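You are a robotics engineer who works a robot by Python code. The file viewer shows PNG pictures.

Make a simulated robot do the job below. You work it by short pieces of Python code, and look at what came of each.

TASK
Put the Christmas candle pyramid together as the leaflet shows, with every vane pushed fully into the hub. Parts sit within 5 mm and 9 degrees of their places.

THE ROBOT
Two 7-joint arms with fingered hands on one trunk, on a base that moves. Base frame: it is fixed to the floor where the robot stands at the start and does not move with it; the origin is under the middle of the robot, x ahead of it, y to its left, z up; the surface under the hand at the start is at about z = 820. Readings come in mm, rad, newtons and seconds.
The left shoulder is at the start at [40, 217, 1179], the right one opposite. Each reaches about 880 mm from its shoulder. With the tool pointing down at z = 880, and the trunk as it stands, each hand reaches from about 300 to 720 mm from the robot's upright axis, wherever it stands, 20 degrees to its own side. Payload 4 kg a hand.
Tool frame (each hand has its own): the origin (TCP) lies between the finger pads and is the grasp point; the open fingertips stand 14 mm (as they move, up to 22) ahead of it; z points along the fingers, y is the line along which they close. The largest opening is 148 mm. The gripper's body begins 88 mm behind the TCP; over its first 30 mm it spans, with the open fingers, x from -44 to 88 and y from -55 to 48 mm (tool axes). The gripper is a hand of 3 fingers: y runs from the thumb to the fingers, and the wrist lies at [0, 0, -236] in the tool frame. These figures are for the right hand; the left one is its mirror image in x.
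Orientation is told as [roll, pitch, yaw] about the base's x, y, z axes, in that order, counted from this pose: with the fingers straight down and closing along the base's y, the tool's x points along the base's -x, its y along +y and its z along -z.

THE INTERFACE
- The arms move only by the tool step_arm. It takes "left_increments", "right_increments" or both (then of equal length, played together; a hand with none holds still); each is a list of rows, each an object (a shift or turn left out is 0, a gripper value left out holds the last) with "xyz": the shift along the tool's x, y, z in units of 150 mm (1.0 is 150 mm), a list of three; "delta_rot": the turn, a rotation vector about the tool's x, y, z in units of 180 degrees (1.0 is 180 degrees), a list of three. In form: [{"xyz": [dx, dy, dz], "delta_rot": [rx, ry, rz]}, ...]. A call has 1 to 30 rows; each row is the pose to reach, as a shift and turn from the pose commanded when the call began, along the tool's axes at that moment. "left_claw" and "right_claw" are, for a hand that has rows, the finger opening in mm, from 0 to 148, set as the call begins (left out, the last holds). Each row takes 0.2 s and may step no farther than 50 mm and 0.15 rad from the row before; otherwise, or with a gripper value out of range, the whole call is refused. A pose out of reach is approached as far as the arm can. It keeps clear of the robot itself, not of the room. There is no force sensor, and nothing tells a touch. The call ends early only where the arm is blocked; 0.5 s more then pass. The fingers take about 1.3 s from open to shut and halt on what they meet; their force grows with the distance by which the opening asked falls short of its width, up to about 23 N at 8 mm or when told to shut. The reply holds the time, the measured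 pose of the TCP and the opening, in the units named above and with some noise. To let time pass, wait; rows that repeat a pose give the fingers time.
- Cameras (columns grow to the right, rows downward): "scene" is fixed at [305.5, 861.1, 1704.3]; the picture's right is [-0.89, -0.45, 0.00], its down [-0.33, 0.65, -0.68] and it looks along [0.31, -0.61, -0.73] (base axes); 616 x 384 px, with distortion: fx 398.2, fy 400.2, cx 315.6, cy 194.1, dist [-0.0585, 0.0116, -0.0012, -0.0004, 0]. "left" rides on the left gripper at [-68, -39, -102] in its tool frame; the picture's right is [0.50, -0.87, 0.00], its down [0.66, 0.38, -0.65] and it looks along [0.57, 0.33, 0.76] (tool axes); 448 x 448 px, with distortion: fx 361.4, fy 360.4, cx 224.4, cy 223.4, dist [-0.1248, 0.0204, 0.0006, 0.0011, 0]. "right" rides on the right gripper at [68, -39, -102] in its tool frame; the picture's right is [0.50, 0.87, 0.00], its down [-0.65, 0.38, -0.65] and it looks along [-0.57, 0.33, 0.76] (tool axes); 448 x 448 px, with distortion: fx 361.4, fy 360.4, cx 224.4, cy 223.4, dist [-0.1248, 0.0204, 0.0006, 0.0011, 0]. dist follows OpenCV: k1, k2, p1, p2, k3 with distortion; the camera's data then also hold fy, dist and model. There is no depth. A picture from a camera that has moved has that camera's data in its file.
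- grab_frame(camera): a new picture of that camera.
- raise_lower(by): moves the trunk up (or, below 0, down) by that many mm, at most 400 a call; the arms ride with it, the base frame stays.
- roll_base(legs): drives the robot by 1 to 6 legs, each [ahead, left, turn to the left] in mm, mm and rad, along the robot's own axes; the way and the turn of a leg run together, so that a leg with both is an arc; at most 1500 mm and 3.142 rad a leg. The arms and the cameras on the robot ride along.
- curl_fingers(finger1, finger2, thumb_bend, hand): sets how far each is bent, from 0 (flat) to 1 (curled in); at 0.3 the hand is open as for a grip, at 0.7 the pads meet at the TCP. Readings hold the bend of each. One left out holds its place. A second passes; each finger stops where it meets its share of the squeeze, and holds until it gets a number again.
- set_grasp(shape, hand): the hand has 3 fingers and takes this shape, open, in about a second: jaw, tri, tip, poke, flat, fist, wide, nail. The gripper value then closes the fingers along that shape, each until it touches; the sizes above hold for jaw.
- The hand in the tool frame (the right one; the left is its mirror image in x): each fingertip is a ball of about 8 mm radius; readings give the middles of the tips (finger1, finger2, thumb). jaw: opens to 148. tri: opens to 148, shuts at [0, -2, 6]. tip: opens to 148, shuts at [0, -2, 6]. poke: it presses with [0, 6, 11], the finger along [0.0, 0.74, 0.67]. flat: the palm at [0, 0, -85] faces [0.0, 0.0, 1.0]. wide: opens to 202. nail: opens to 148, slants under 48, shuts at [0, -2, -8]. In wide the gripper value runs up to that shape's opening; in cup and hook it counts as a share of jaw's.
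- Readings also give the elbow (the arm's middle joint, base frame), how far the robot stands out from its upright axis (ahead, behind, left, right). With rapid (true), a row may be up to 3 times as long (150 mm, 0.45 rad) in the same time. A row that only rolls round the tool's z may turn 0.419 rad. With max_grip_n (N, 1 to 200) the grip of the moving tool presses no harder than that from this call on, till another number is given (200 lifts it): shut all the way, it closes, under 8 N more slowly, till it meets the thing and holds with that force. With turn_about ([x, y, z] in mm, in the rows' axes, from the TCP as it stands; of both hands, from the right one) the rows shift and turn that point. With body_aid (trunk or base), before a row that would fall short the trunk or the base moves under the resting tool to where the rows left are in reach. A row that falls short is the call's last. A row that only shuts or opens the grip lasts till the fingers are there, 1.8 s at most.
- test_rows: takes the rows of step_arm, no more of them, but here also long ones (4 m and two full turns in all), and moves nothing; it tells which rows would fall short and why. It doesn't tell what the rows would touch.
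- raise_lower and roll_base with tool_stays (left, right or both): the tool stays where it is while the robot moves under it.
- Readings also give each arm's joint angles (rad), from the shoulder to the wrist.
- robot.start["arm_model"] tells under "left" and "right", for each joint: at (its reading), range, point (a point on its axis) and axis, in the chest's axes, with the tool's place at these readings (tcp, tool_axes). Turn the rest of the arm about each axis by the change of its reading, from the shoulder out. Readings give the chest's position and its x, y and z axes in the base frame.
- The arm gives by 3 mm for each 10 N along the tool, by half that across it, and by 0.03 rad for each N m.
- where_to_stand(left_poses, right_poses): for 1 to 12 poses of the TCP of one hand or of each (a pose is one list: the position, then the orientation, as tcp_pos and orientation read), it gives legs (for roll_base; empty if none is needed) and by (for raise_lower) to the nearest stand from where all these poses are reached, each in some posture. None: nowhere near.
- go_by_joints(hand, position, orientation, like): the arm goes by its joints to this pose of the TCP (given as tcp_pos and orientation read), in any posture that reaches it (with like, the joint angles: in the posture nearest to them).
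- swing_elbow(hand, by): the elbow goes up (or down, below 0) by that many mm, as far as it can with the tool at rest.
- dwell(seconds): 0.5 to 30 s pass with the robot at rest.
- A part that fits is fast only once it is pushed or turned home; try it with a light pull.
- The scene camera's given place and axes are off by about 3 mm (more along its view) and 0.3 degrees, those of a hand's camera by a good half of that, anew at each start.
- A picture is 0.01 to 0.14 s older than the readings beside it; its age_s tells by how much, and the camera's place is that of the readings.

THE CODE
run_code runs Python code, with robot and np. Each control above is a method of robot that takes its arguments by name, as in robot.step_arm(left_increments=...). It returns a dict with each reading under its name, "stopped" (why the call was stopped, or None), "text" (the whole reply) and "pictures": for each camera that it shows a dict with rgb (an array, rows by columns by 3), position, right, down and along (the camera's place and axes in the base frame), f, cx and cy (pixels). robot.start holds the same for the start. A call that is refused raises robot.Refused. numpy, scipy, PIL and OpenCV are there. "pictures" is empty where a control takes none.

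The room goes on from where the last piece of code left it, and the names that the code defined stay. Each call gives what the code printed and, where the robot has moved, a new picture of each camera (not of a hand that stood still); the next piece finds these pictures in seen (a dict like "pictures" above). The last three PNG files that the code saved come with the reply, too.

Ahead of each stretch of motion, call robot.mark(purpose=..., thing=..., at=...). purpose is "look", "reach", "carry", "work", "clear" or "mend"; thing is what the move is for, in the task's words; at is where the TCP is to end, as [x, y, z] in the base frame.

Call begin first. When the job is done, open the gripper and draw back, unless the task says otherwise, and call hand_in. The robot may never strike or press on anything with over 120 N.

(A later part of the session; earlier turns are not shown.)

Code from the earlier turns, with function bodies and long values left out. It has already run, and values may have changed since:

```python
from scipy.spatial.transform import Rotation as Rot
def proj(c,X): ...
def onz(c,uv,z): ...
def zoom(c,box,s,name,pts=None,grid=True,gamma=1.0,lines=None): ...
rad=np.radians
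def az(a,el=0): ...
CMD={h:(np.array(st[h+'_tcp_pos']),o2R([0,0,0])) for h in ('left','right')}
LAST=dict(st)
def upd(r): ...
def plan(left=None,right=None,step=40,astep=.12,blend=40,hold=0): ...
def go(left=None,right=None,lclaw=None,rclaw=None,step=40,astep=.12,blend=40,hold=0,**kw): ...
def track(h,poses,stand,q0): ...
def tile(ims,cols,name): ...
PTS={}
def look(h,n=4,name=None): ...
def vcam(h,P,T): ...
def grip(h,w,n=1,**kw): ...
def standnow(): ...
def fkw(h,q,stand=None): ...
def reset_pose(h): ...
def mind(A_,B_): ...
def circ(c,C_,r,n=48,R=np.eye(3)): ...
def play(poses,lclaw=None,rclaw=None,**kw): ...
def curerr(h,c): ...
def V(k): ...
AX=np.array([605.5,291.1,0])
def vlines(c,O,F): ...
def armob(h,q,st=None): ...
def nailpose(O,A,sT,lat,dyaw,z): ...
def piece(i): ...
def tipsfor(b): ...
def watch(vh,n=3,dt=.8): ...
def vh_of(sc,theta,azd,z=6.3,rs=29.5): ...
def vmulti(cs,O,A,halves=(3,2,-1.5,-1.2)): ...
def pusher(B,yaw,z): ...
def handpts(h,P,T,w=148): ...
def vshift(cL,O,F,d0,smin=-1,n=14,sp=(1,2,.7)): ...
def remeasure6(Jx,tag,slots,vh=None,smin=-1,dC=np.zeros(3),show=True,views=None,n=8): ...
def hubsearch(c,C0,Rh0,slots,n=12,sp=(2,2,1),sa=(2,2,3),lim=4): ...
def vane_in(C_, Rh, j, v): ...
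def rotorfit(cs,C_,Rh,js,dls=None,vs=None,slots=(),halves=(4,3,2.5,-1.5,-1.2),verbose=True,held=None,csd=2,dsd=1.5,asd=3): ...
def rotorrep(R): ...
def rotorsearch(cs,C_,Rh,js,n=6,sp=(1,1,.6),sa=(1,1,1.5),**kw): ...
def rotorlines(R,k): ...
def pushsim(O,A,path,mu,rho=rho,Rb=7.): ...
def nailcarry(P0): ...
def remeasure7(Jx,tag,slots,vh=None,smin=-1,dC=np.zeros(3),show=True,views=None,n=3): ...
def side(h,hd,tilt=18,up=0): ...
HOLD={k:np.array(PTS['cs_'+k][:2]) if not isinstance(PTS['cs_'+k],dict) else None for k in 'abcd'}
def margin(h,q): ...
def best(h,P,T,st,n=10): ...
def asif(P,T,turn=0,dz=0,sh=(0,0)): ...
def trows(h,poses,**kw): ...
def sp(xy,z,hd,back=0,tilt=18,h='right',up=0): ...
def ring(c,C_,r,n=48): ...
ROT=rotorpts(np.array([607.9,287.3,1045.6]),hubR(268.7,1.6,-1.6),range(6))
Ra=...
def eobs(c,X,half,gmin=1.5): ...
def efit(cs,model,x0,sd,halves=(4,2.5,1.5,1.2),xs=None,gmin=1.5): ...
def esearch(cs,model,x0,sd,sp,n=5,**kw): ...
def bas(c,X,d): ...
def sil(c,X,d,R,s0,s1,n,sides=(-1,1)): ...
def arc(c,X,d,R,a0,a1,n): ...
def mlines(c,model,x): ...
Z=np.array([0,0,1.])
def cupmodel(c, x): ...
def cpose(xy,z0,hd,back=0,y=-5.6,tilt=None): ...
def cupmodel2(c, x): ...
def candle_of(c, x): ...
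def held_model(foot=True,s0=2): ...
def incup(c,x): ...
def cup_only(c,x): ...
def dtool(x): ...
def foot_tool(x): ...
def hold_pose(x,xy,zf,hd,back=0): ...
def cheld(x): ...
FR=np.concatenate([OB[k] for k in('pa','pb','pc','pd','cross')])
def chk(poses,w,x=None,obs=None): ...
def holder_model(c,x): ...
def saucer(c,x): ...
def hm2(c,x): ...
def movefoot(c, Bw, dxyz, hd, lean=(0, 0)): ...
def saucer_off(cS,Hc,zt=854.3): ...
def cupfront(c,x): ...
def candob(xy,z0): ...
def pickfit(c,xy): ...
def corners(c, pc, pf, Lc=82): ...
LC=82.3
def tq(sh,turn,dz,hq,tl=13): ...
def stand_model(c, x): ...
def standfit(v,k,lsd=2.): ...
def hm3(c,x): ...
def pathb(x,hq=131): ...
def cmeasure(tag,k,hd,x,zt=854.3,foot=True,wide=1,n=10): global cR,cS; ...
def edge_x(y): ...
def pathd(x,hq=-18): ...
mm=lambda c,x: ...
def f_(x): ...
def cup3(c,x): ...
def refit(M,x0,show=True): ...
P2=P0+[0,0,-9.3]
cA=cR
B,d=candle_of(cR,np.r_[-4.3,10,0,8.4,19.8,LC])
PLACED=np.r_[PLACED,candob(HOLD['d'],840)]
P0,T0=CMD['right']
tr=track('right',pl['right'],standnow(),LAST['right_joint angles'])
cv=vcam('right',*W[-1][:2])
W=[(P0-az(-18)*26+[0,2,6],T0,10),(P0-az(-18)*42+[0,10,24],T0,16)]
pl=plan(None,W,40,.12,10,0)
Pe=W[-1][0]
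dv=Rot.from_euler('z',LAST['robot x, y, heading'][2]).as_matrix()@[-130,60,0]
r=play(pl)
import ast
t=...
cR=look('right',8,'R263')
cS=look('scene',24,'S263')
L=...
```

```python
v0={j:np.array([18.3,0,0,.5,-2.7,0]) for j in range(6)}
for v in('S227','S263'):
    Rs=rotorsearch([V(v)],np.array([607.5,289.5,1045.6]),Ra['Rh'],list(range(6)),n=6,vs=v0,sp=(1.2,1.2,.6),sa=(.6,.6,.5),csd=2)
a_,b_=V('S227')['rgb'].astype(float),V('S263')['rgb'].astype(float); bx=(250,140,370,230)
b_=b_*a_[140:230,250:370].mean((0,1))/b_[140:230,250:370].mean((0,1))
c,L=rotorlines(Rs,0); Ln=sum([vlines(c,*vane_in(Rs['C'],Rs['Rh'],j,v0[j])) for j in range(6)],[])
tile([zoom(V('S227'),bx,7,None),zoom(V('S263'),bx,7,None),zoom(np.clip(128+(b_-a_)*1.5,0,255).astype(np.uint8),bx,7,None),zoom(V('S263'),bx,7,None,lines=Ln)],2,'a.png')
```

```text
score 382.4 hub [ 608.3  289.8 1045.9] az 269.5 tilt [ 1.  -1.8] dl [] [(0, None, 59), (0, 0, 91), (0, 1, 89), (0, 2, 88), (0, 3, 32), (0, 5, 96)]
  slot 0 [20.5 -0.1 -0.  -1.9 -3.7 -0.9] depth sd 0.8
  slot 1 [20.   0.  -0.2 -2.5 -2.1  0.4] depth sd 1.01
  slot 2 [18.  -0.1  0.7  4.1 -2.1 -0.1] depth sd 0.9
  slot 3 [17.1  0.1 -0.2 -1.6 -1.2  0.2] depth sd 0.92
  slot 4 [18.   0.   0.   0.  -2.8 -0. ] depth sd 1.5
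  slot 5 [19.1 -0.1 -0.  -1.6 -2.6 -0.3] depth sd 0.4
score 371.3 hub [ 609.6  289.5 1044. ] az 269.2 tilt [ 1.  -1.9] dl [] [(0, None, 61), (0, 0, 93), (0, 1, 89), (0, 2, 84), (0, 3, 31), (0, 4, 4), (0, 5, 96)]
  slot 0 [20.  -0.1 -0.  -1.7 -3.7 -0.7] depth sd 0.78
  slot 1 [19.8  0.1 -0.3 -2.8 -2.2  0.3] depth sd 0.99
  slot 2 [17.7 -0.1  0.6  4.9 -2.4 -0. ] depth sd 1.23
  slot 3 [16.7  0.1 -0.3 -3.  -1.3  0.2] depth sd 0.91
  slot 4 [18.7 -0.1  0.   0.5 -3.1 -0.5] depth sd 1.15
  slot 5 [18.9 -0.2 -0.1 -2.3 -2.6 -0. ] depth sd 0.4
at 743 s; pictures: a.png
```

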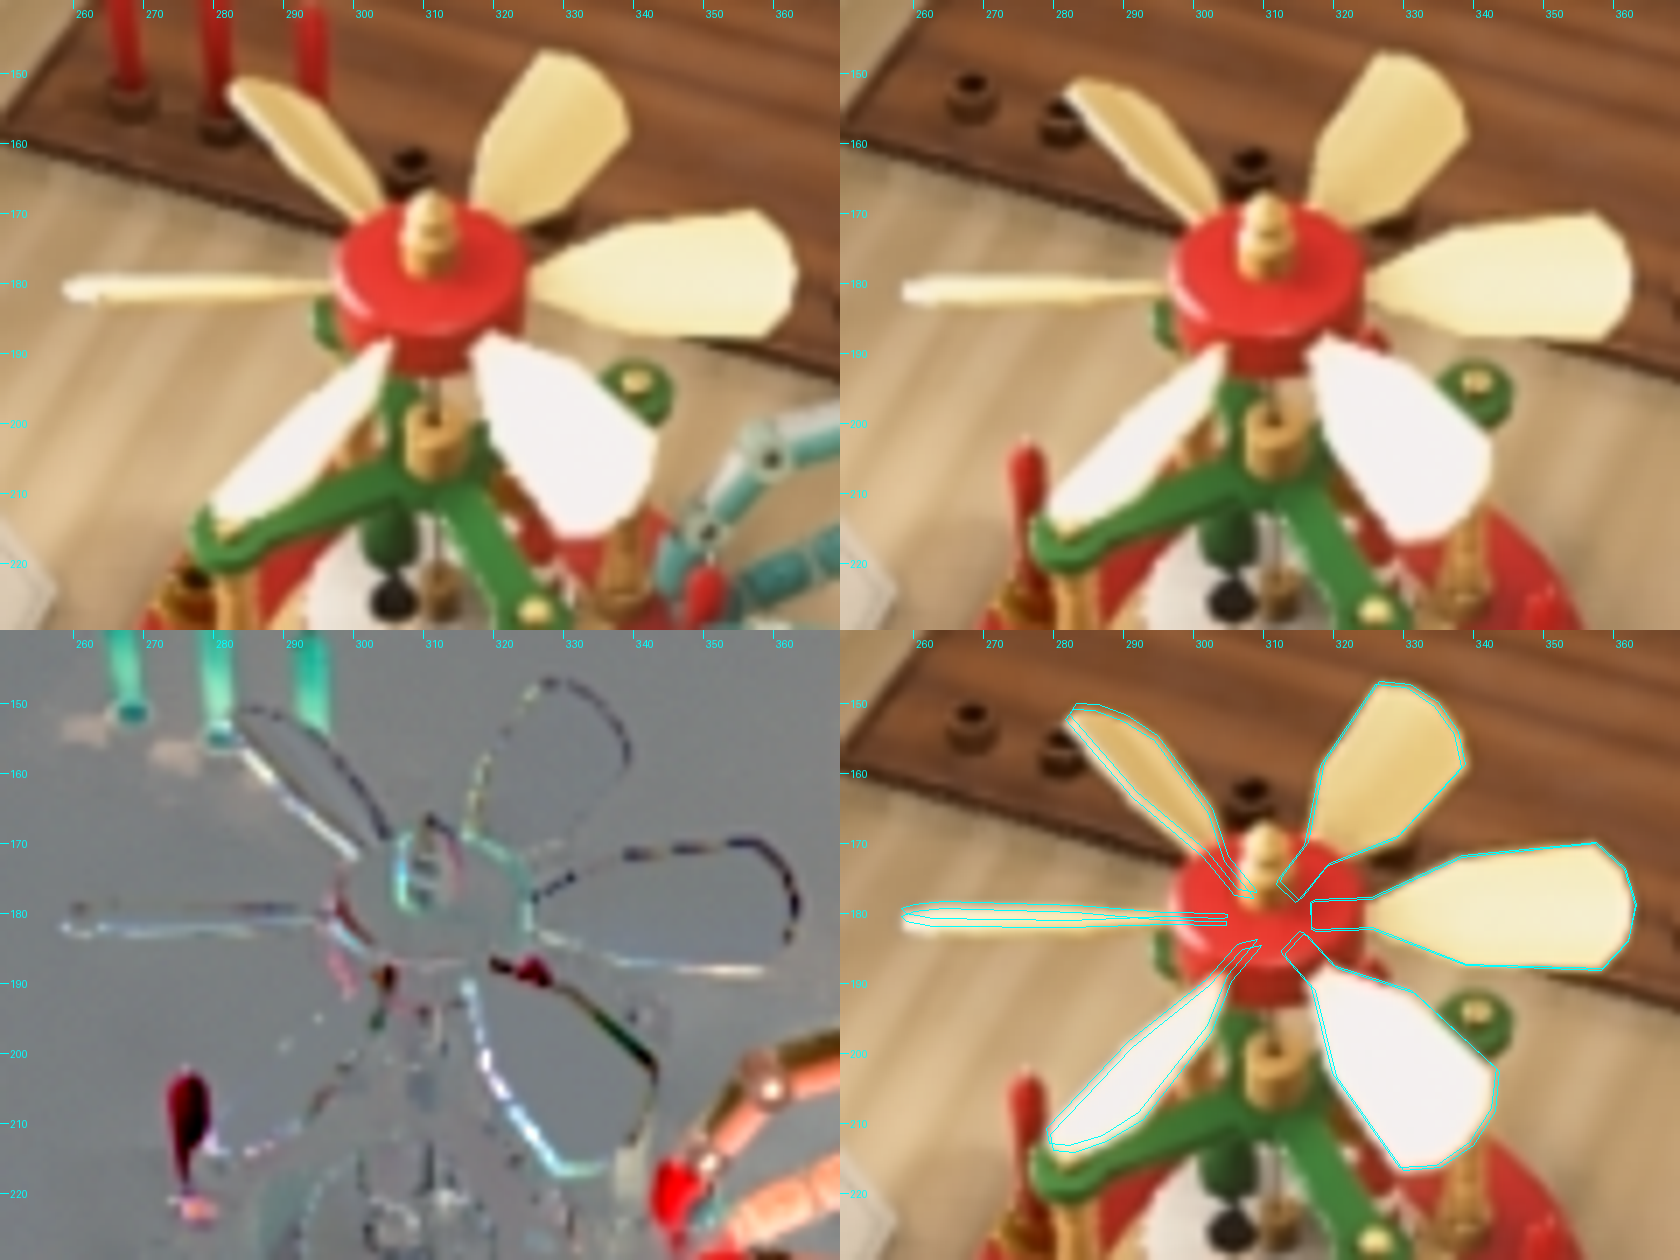

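```python
def basem(c,x):
    o=[arc(c,np.array([x[0],x[1],839.5]),Z,x[2],-135,135,60)[k] for k in (slice(0,12),slice(48,60))]
    for k in 'cd': o+=[arc(c,np.r_[HOLD0[k]-AX[:2]+x[:2],839.5],Z,18,-110,110,22)]
    o+=[arc(c,np.r_[HOLD0['b']-AX[:2]+x[:2],839.5],Z,18,-100,0,10)]
    return o
HOLD0={k:np.array(PTS['cs_'+k][:2]) for k in 'abcd'}
fb=esearch(cS,basem,[605,291.5,119],[3,3,2],[.7,.7,.5],halves=(2,1.5,1.2))
def crossm(c,x):
    o=[]
    for a in(52,142,232): o+=[arc(c,np.r_[x[:2]+az(a+x[2])[:2]*78,963],Z,x[3],*rg,12) for rg in((60,120),(-120,-60))]
    return o
ims=[]
for c,nm in((cS,'scene'),):
    for k,px in(('d',(325.8,226.6)),('a',(340.2,194.2))):
        X=onz(c,np.array(px),968); print(k,(X[:2]-(PTS['ps_'+k][:2]-AX[:2]+fb['x'][:2])).round(1))
    print('boss',(onz(c,np.array([311.4,199.6]),982)[:2]-fb['x'][:2]).round(1),'hub',(onz(c,proj(c,Rs['C']),1045.6)[:2]-fb['x'][:2]).round(1))
A0=fb['x'][:2]
L=mlines(cS,basem,fb['x'])+[circ(cS,np.r_[A0,982],11),circ(cS,np.r_[A0,1057],32.2)]+[circ(cS,np.r_[PTS['ps_'+k][:2]-AX[:2]+A0,z],r) for k in 'abcd' for z,r in((963,12),(853,9.5))]
tile([zoom(cS,(255,155,365,280),8,None,lines=L)],1,'a.png')
c=cR; f1=esearch(c,hm2,[*HOLD['d'],854.3,1.005],[3,3,.01,.005],[1.2,1.2,0,0],n=5,gmin=1,halves=(3,2,1.5,1.2)); off=f1['x'][:2]-HOLD0['d']; print(off)
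L=[circ(c,np.r_[PTS['ps_'+k][:2]+off,z],r) for k in 'ad' for z,r in((963,12),(968,3.7),(854,9.5))]
tile([zoom(c,(215,0,448,170),6,None,lines=L)],1,'b.png')
```

```text
score 24.2 of 71 78 x [605.75 286.4  115.88] sd [0.27 0.3  0.48]
d [0.3 5.5]
a [-0.3  7.6]
boss [1.2 5.9] hub [3.1 4.5]
score 31.1 of 65 68 x [592.78 390.42 854.3    1.  ] sd [0.13 0.1  0.01 0.  ]
[-0.66  0.13]
at 743 s; pictures: a.png, b.png
```

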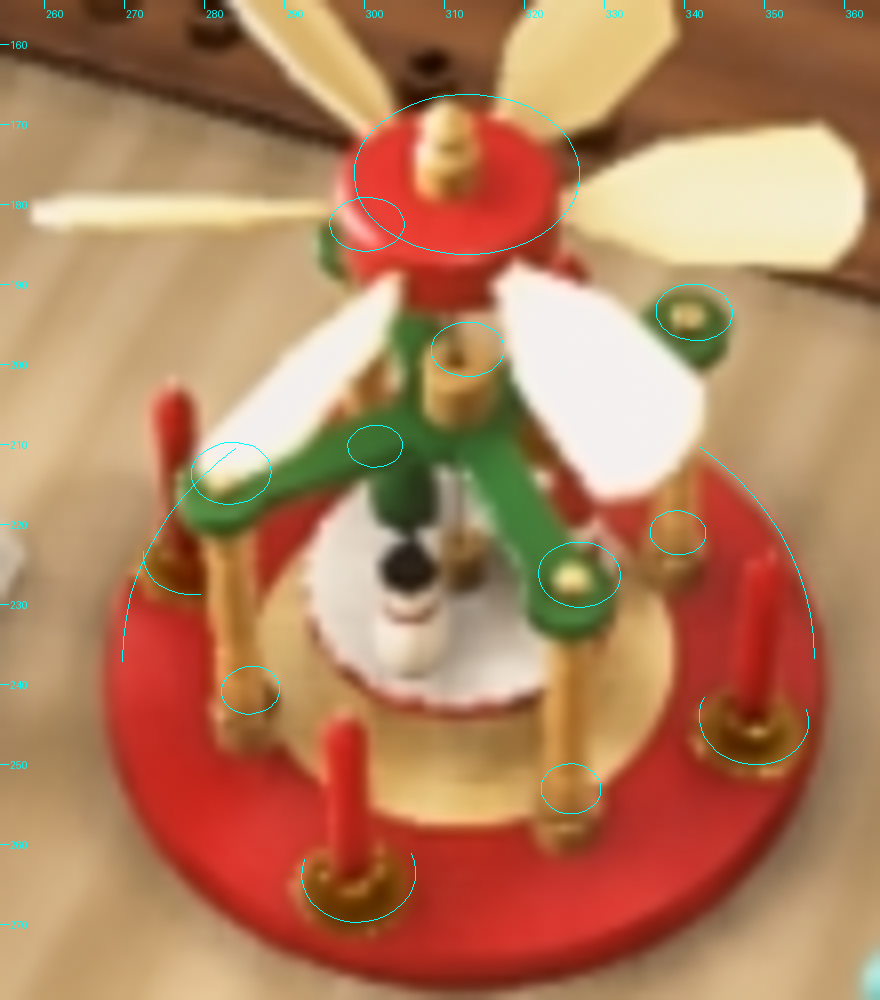

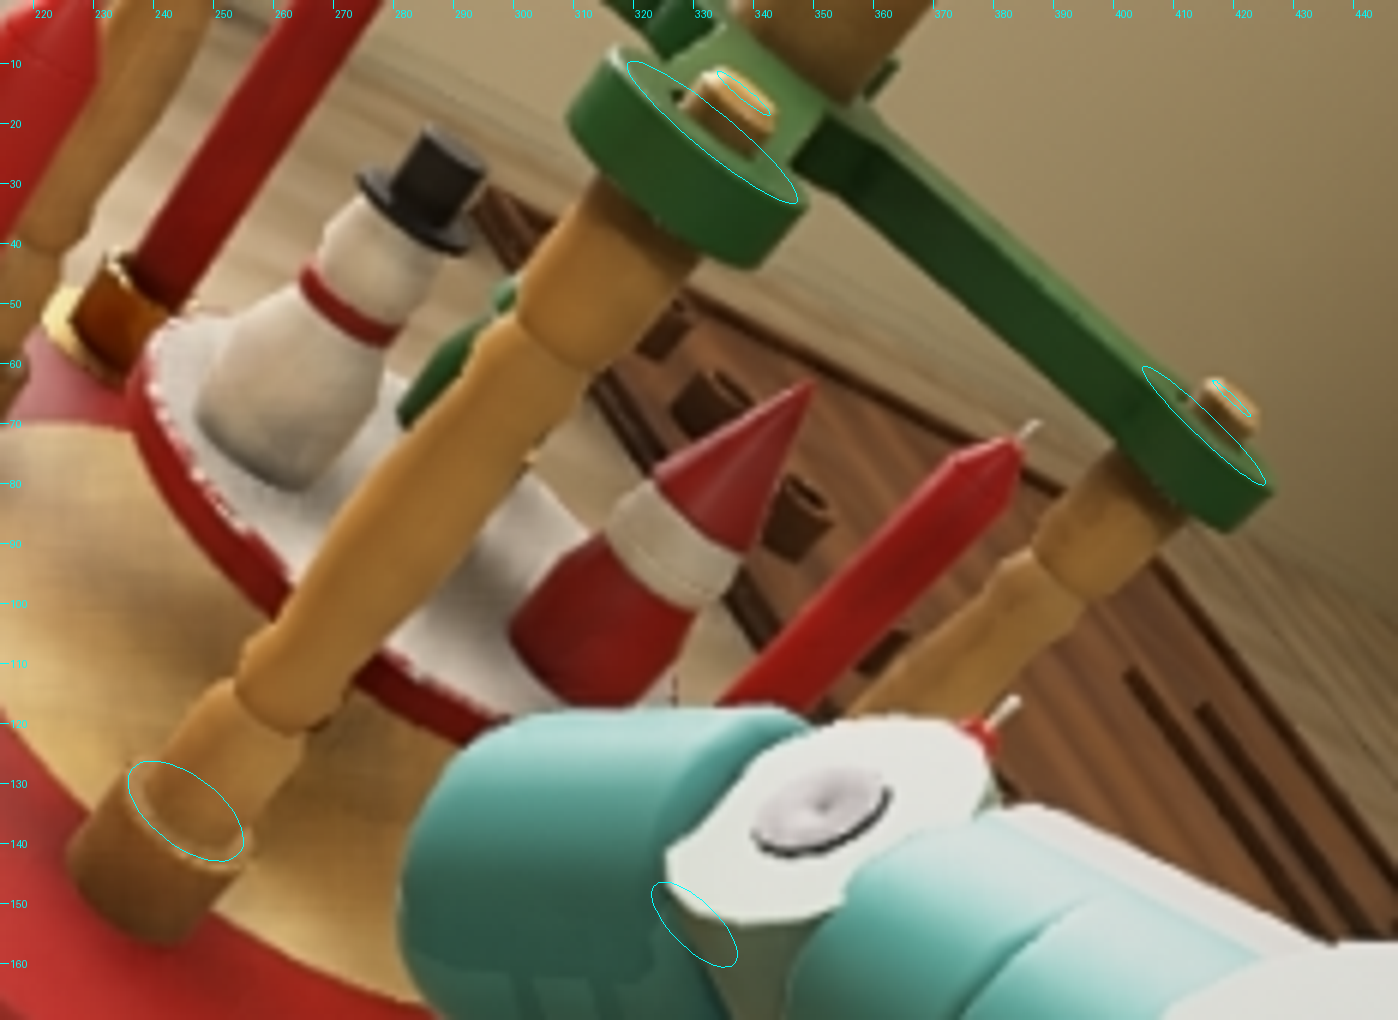

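Request:
hand_in()

```text
Handed in.
```

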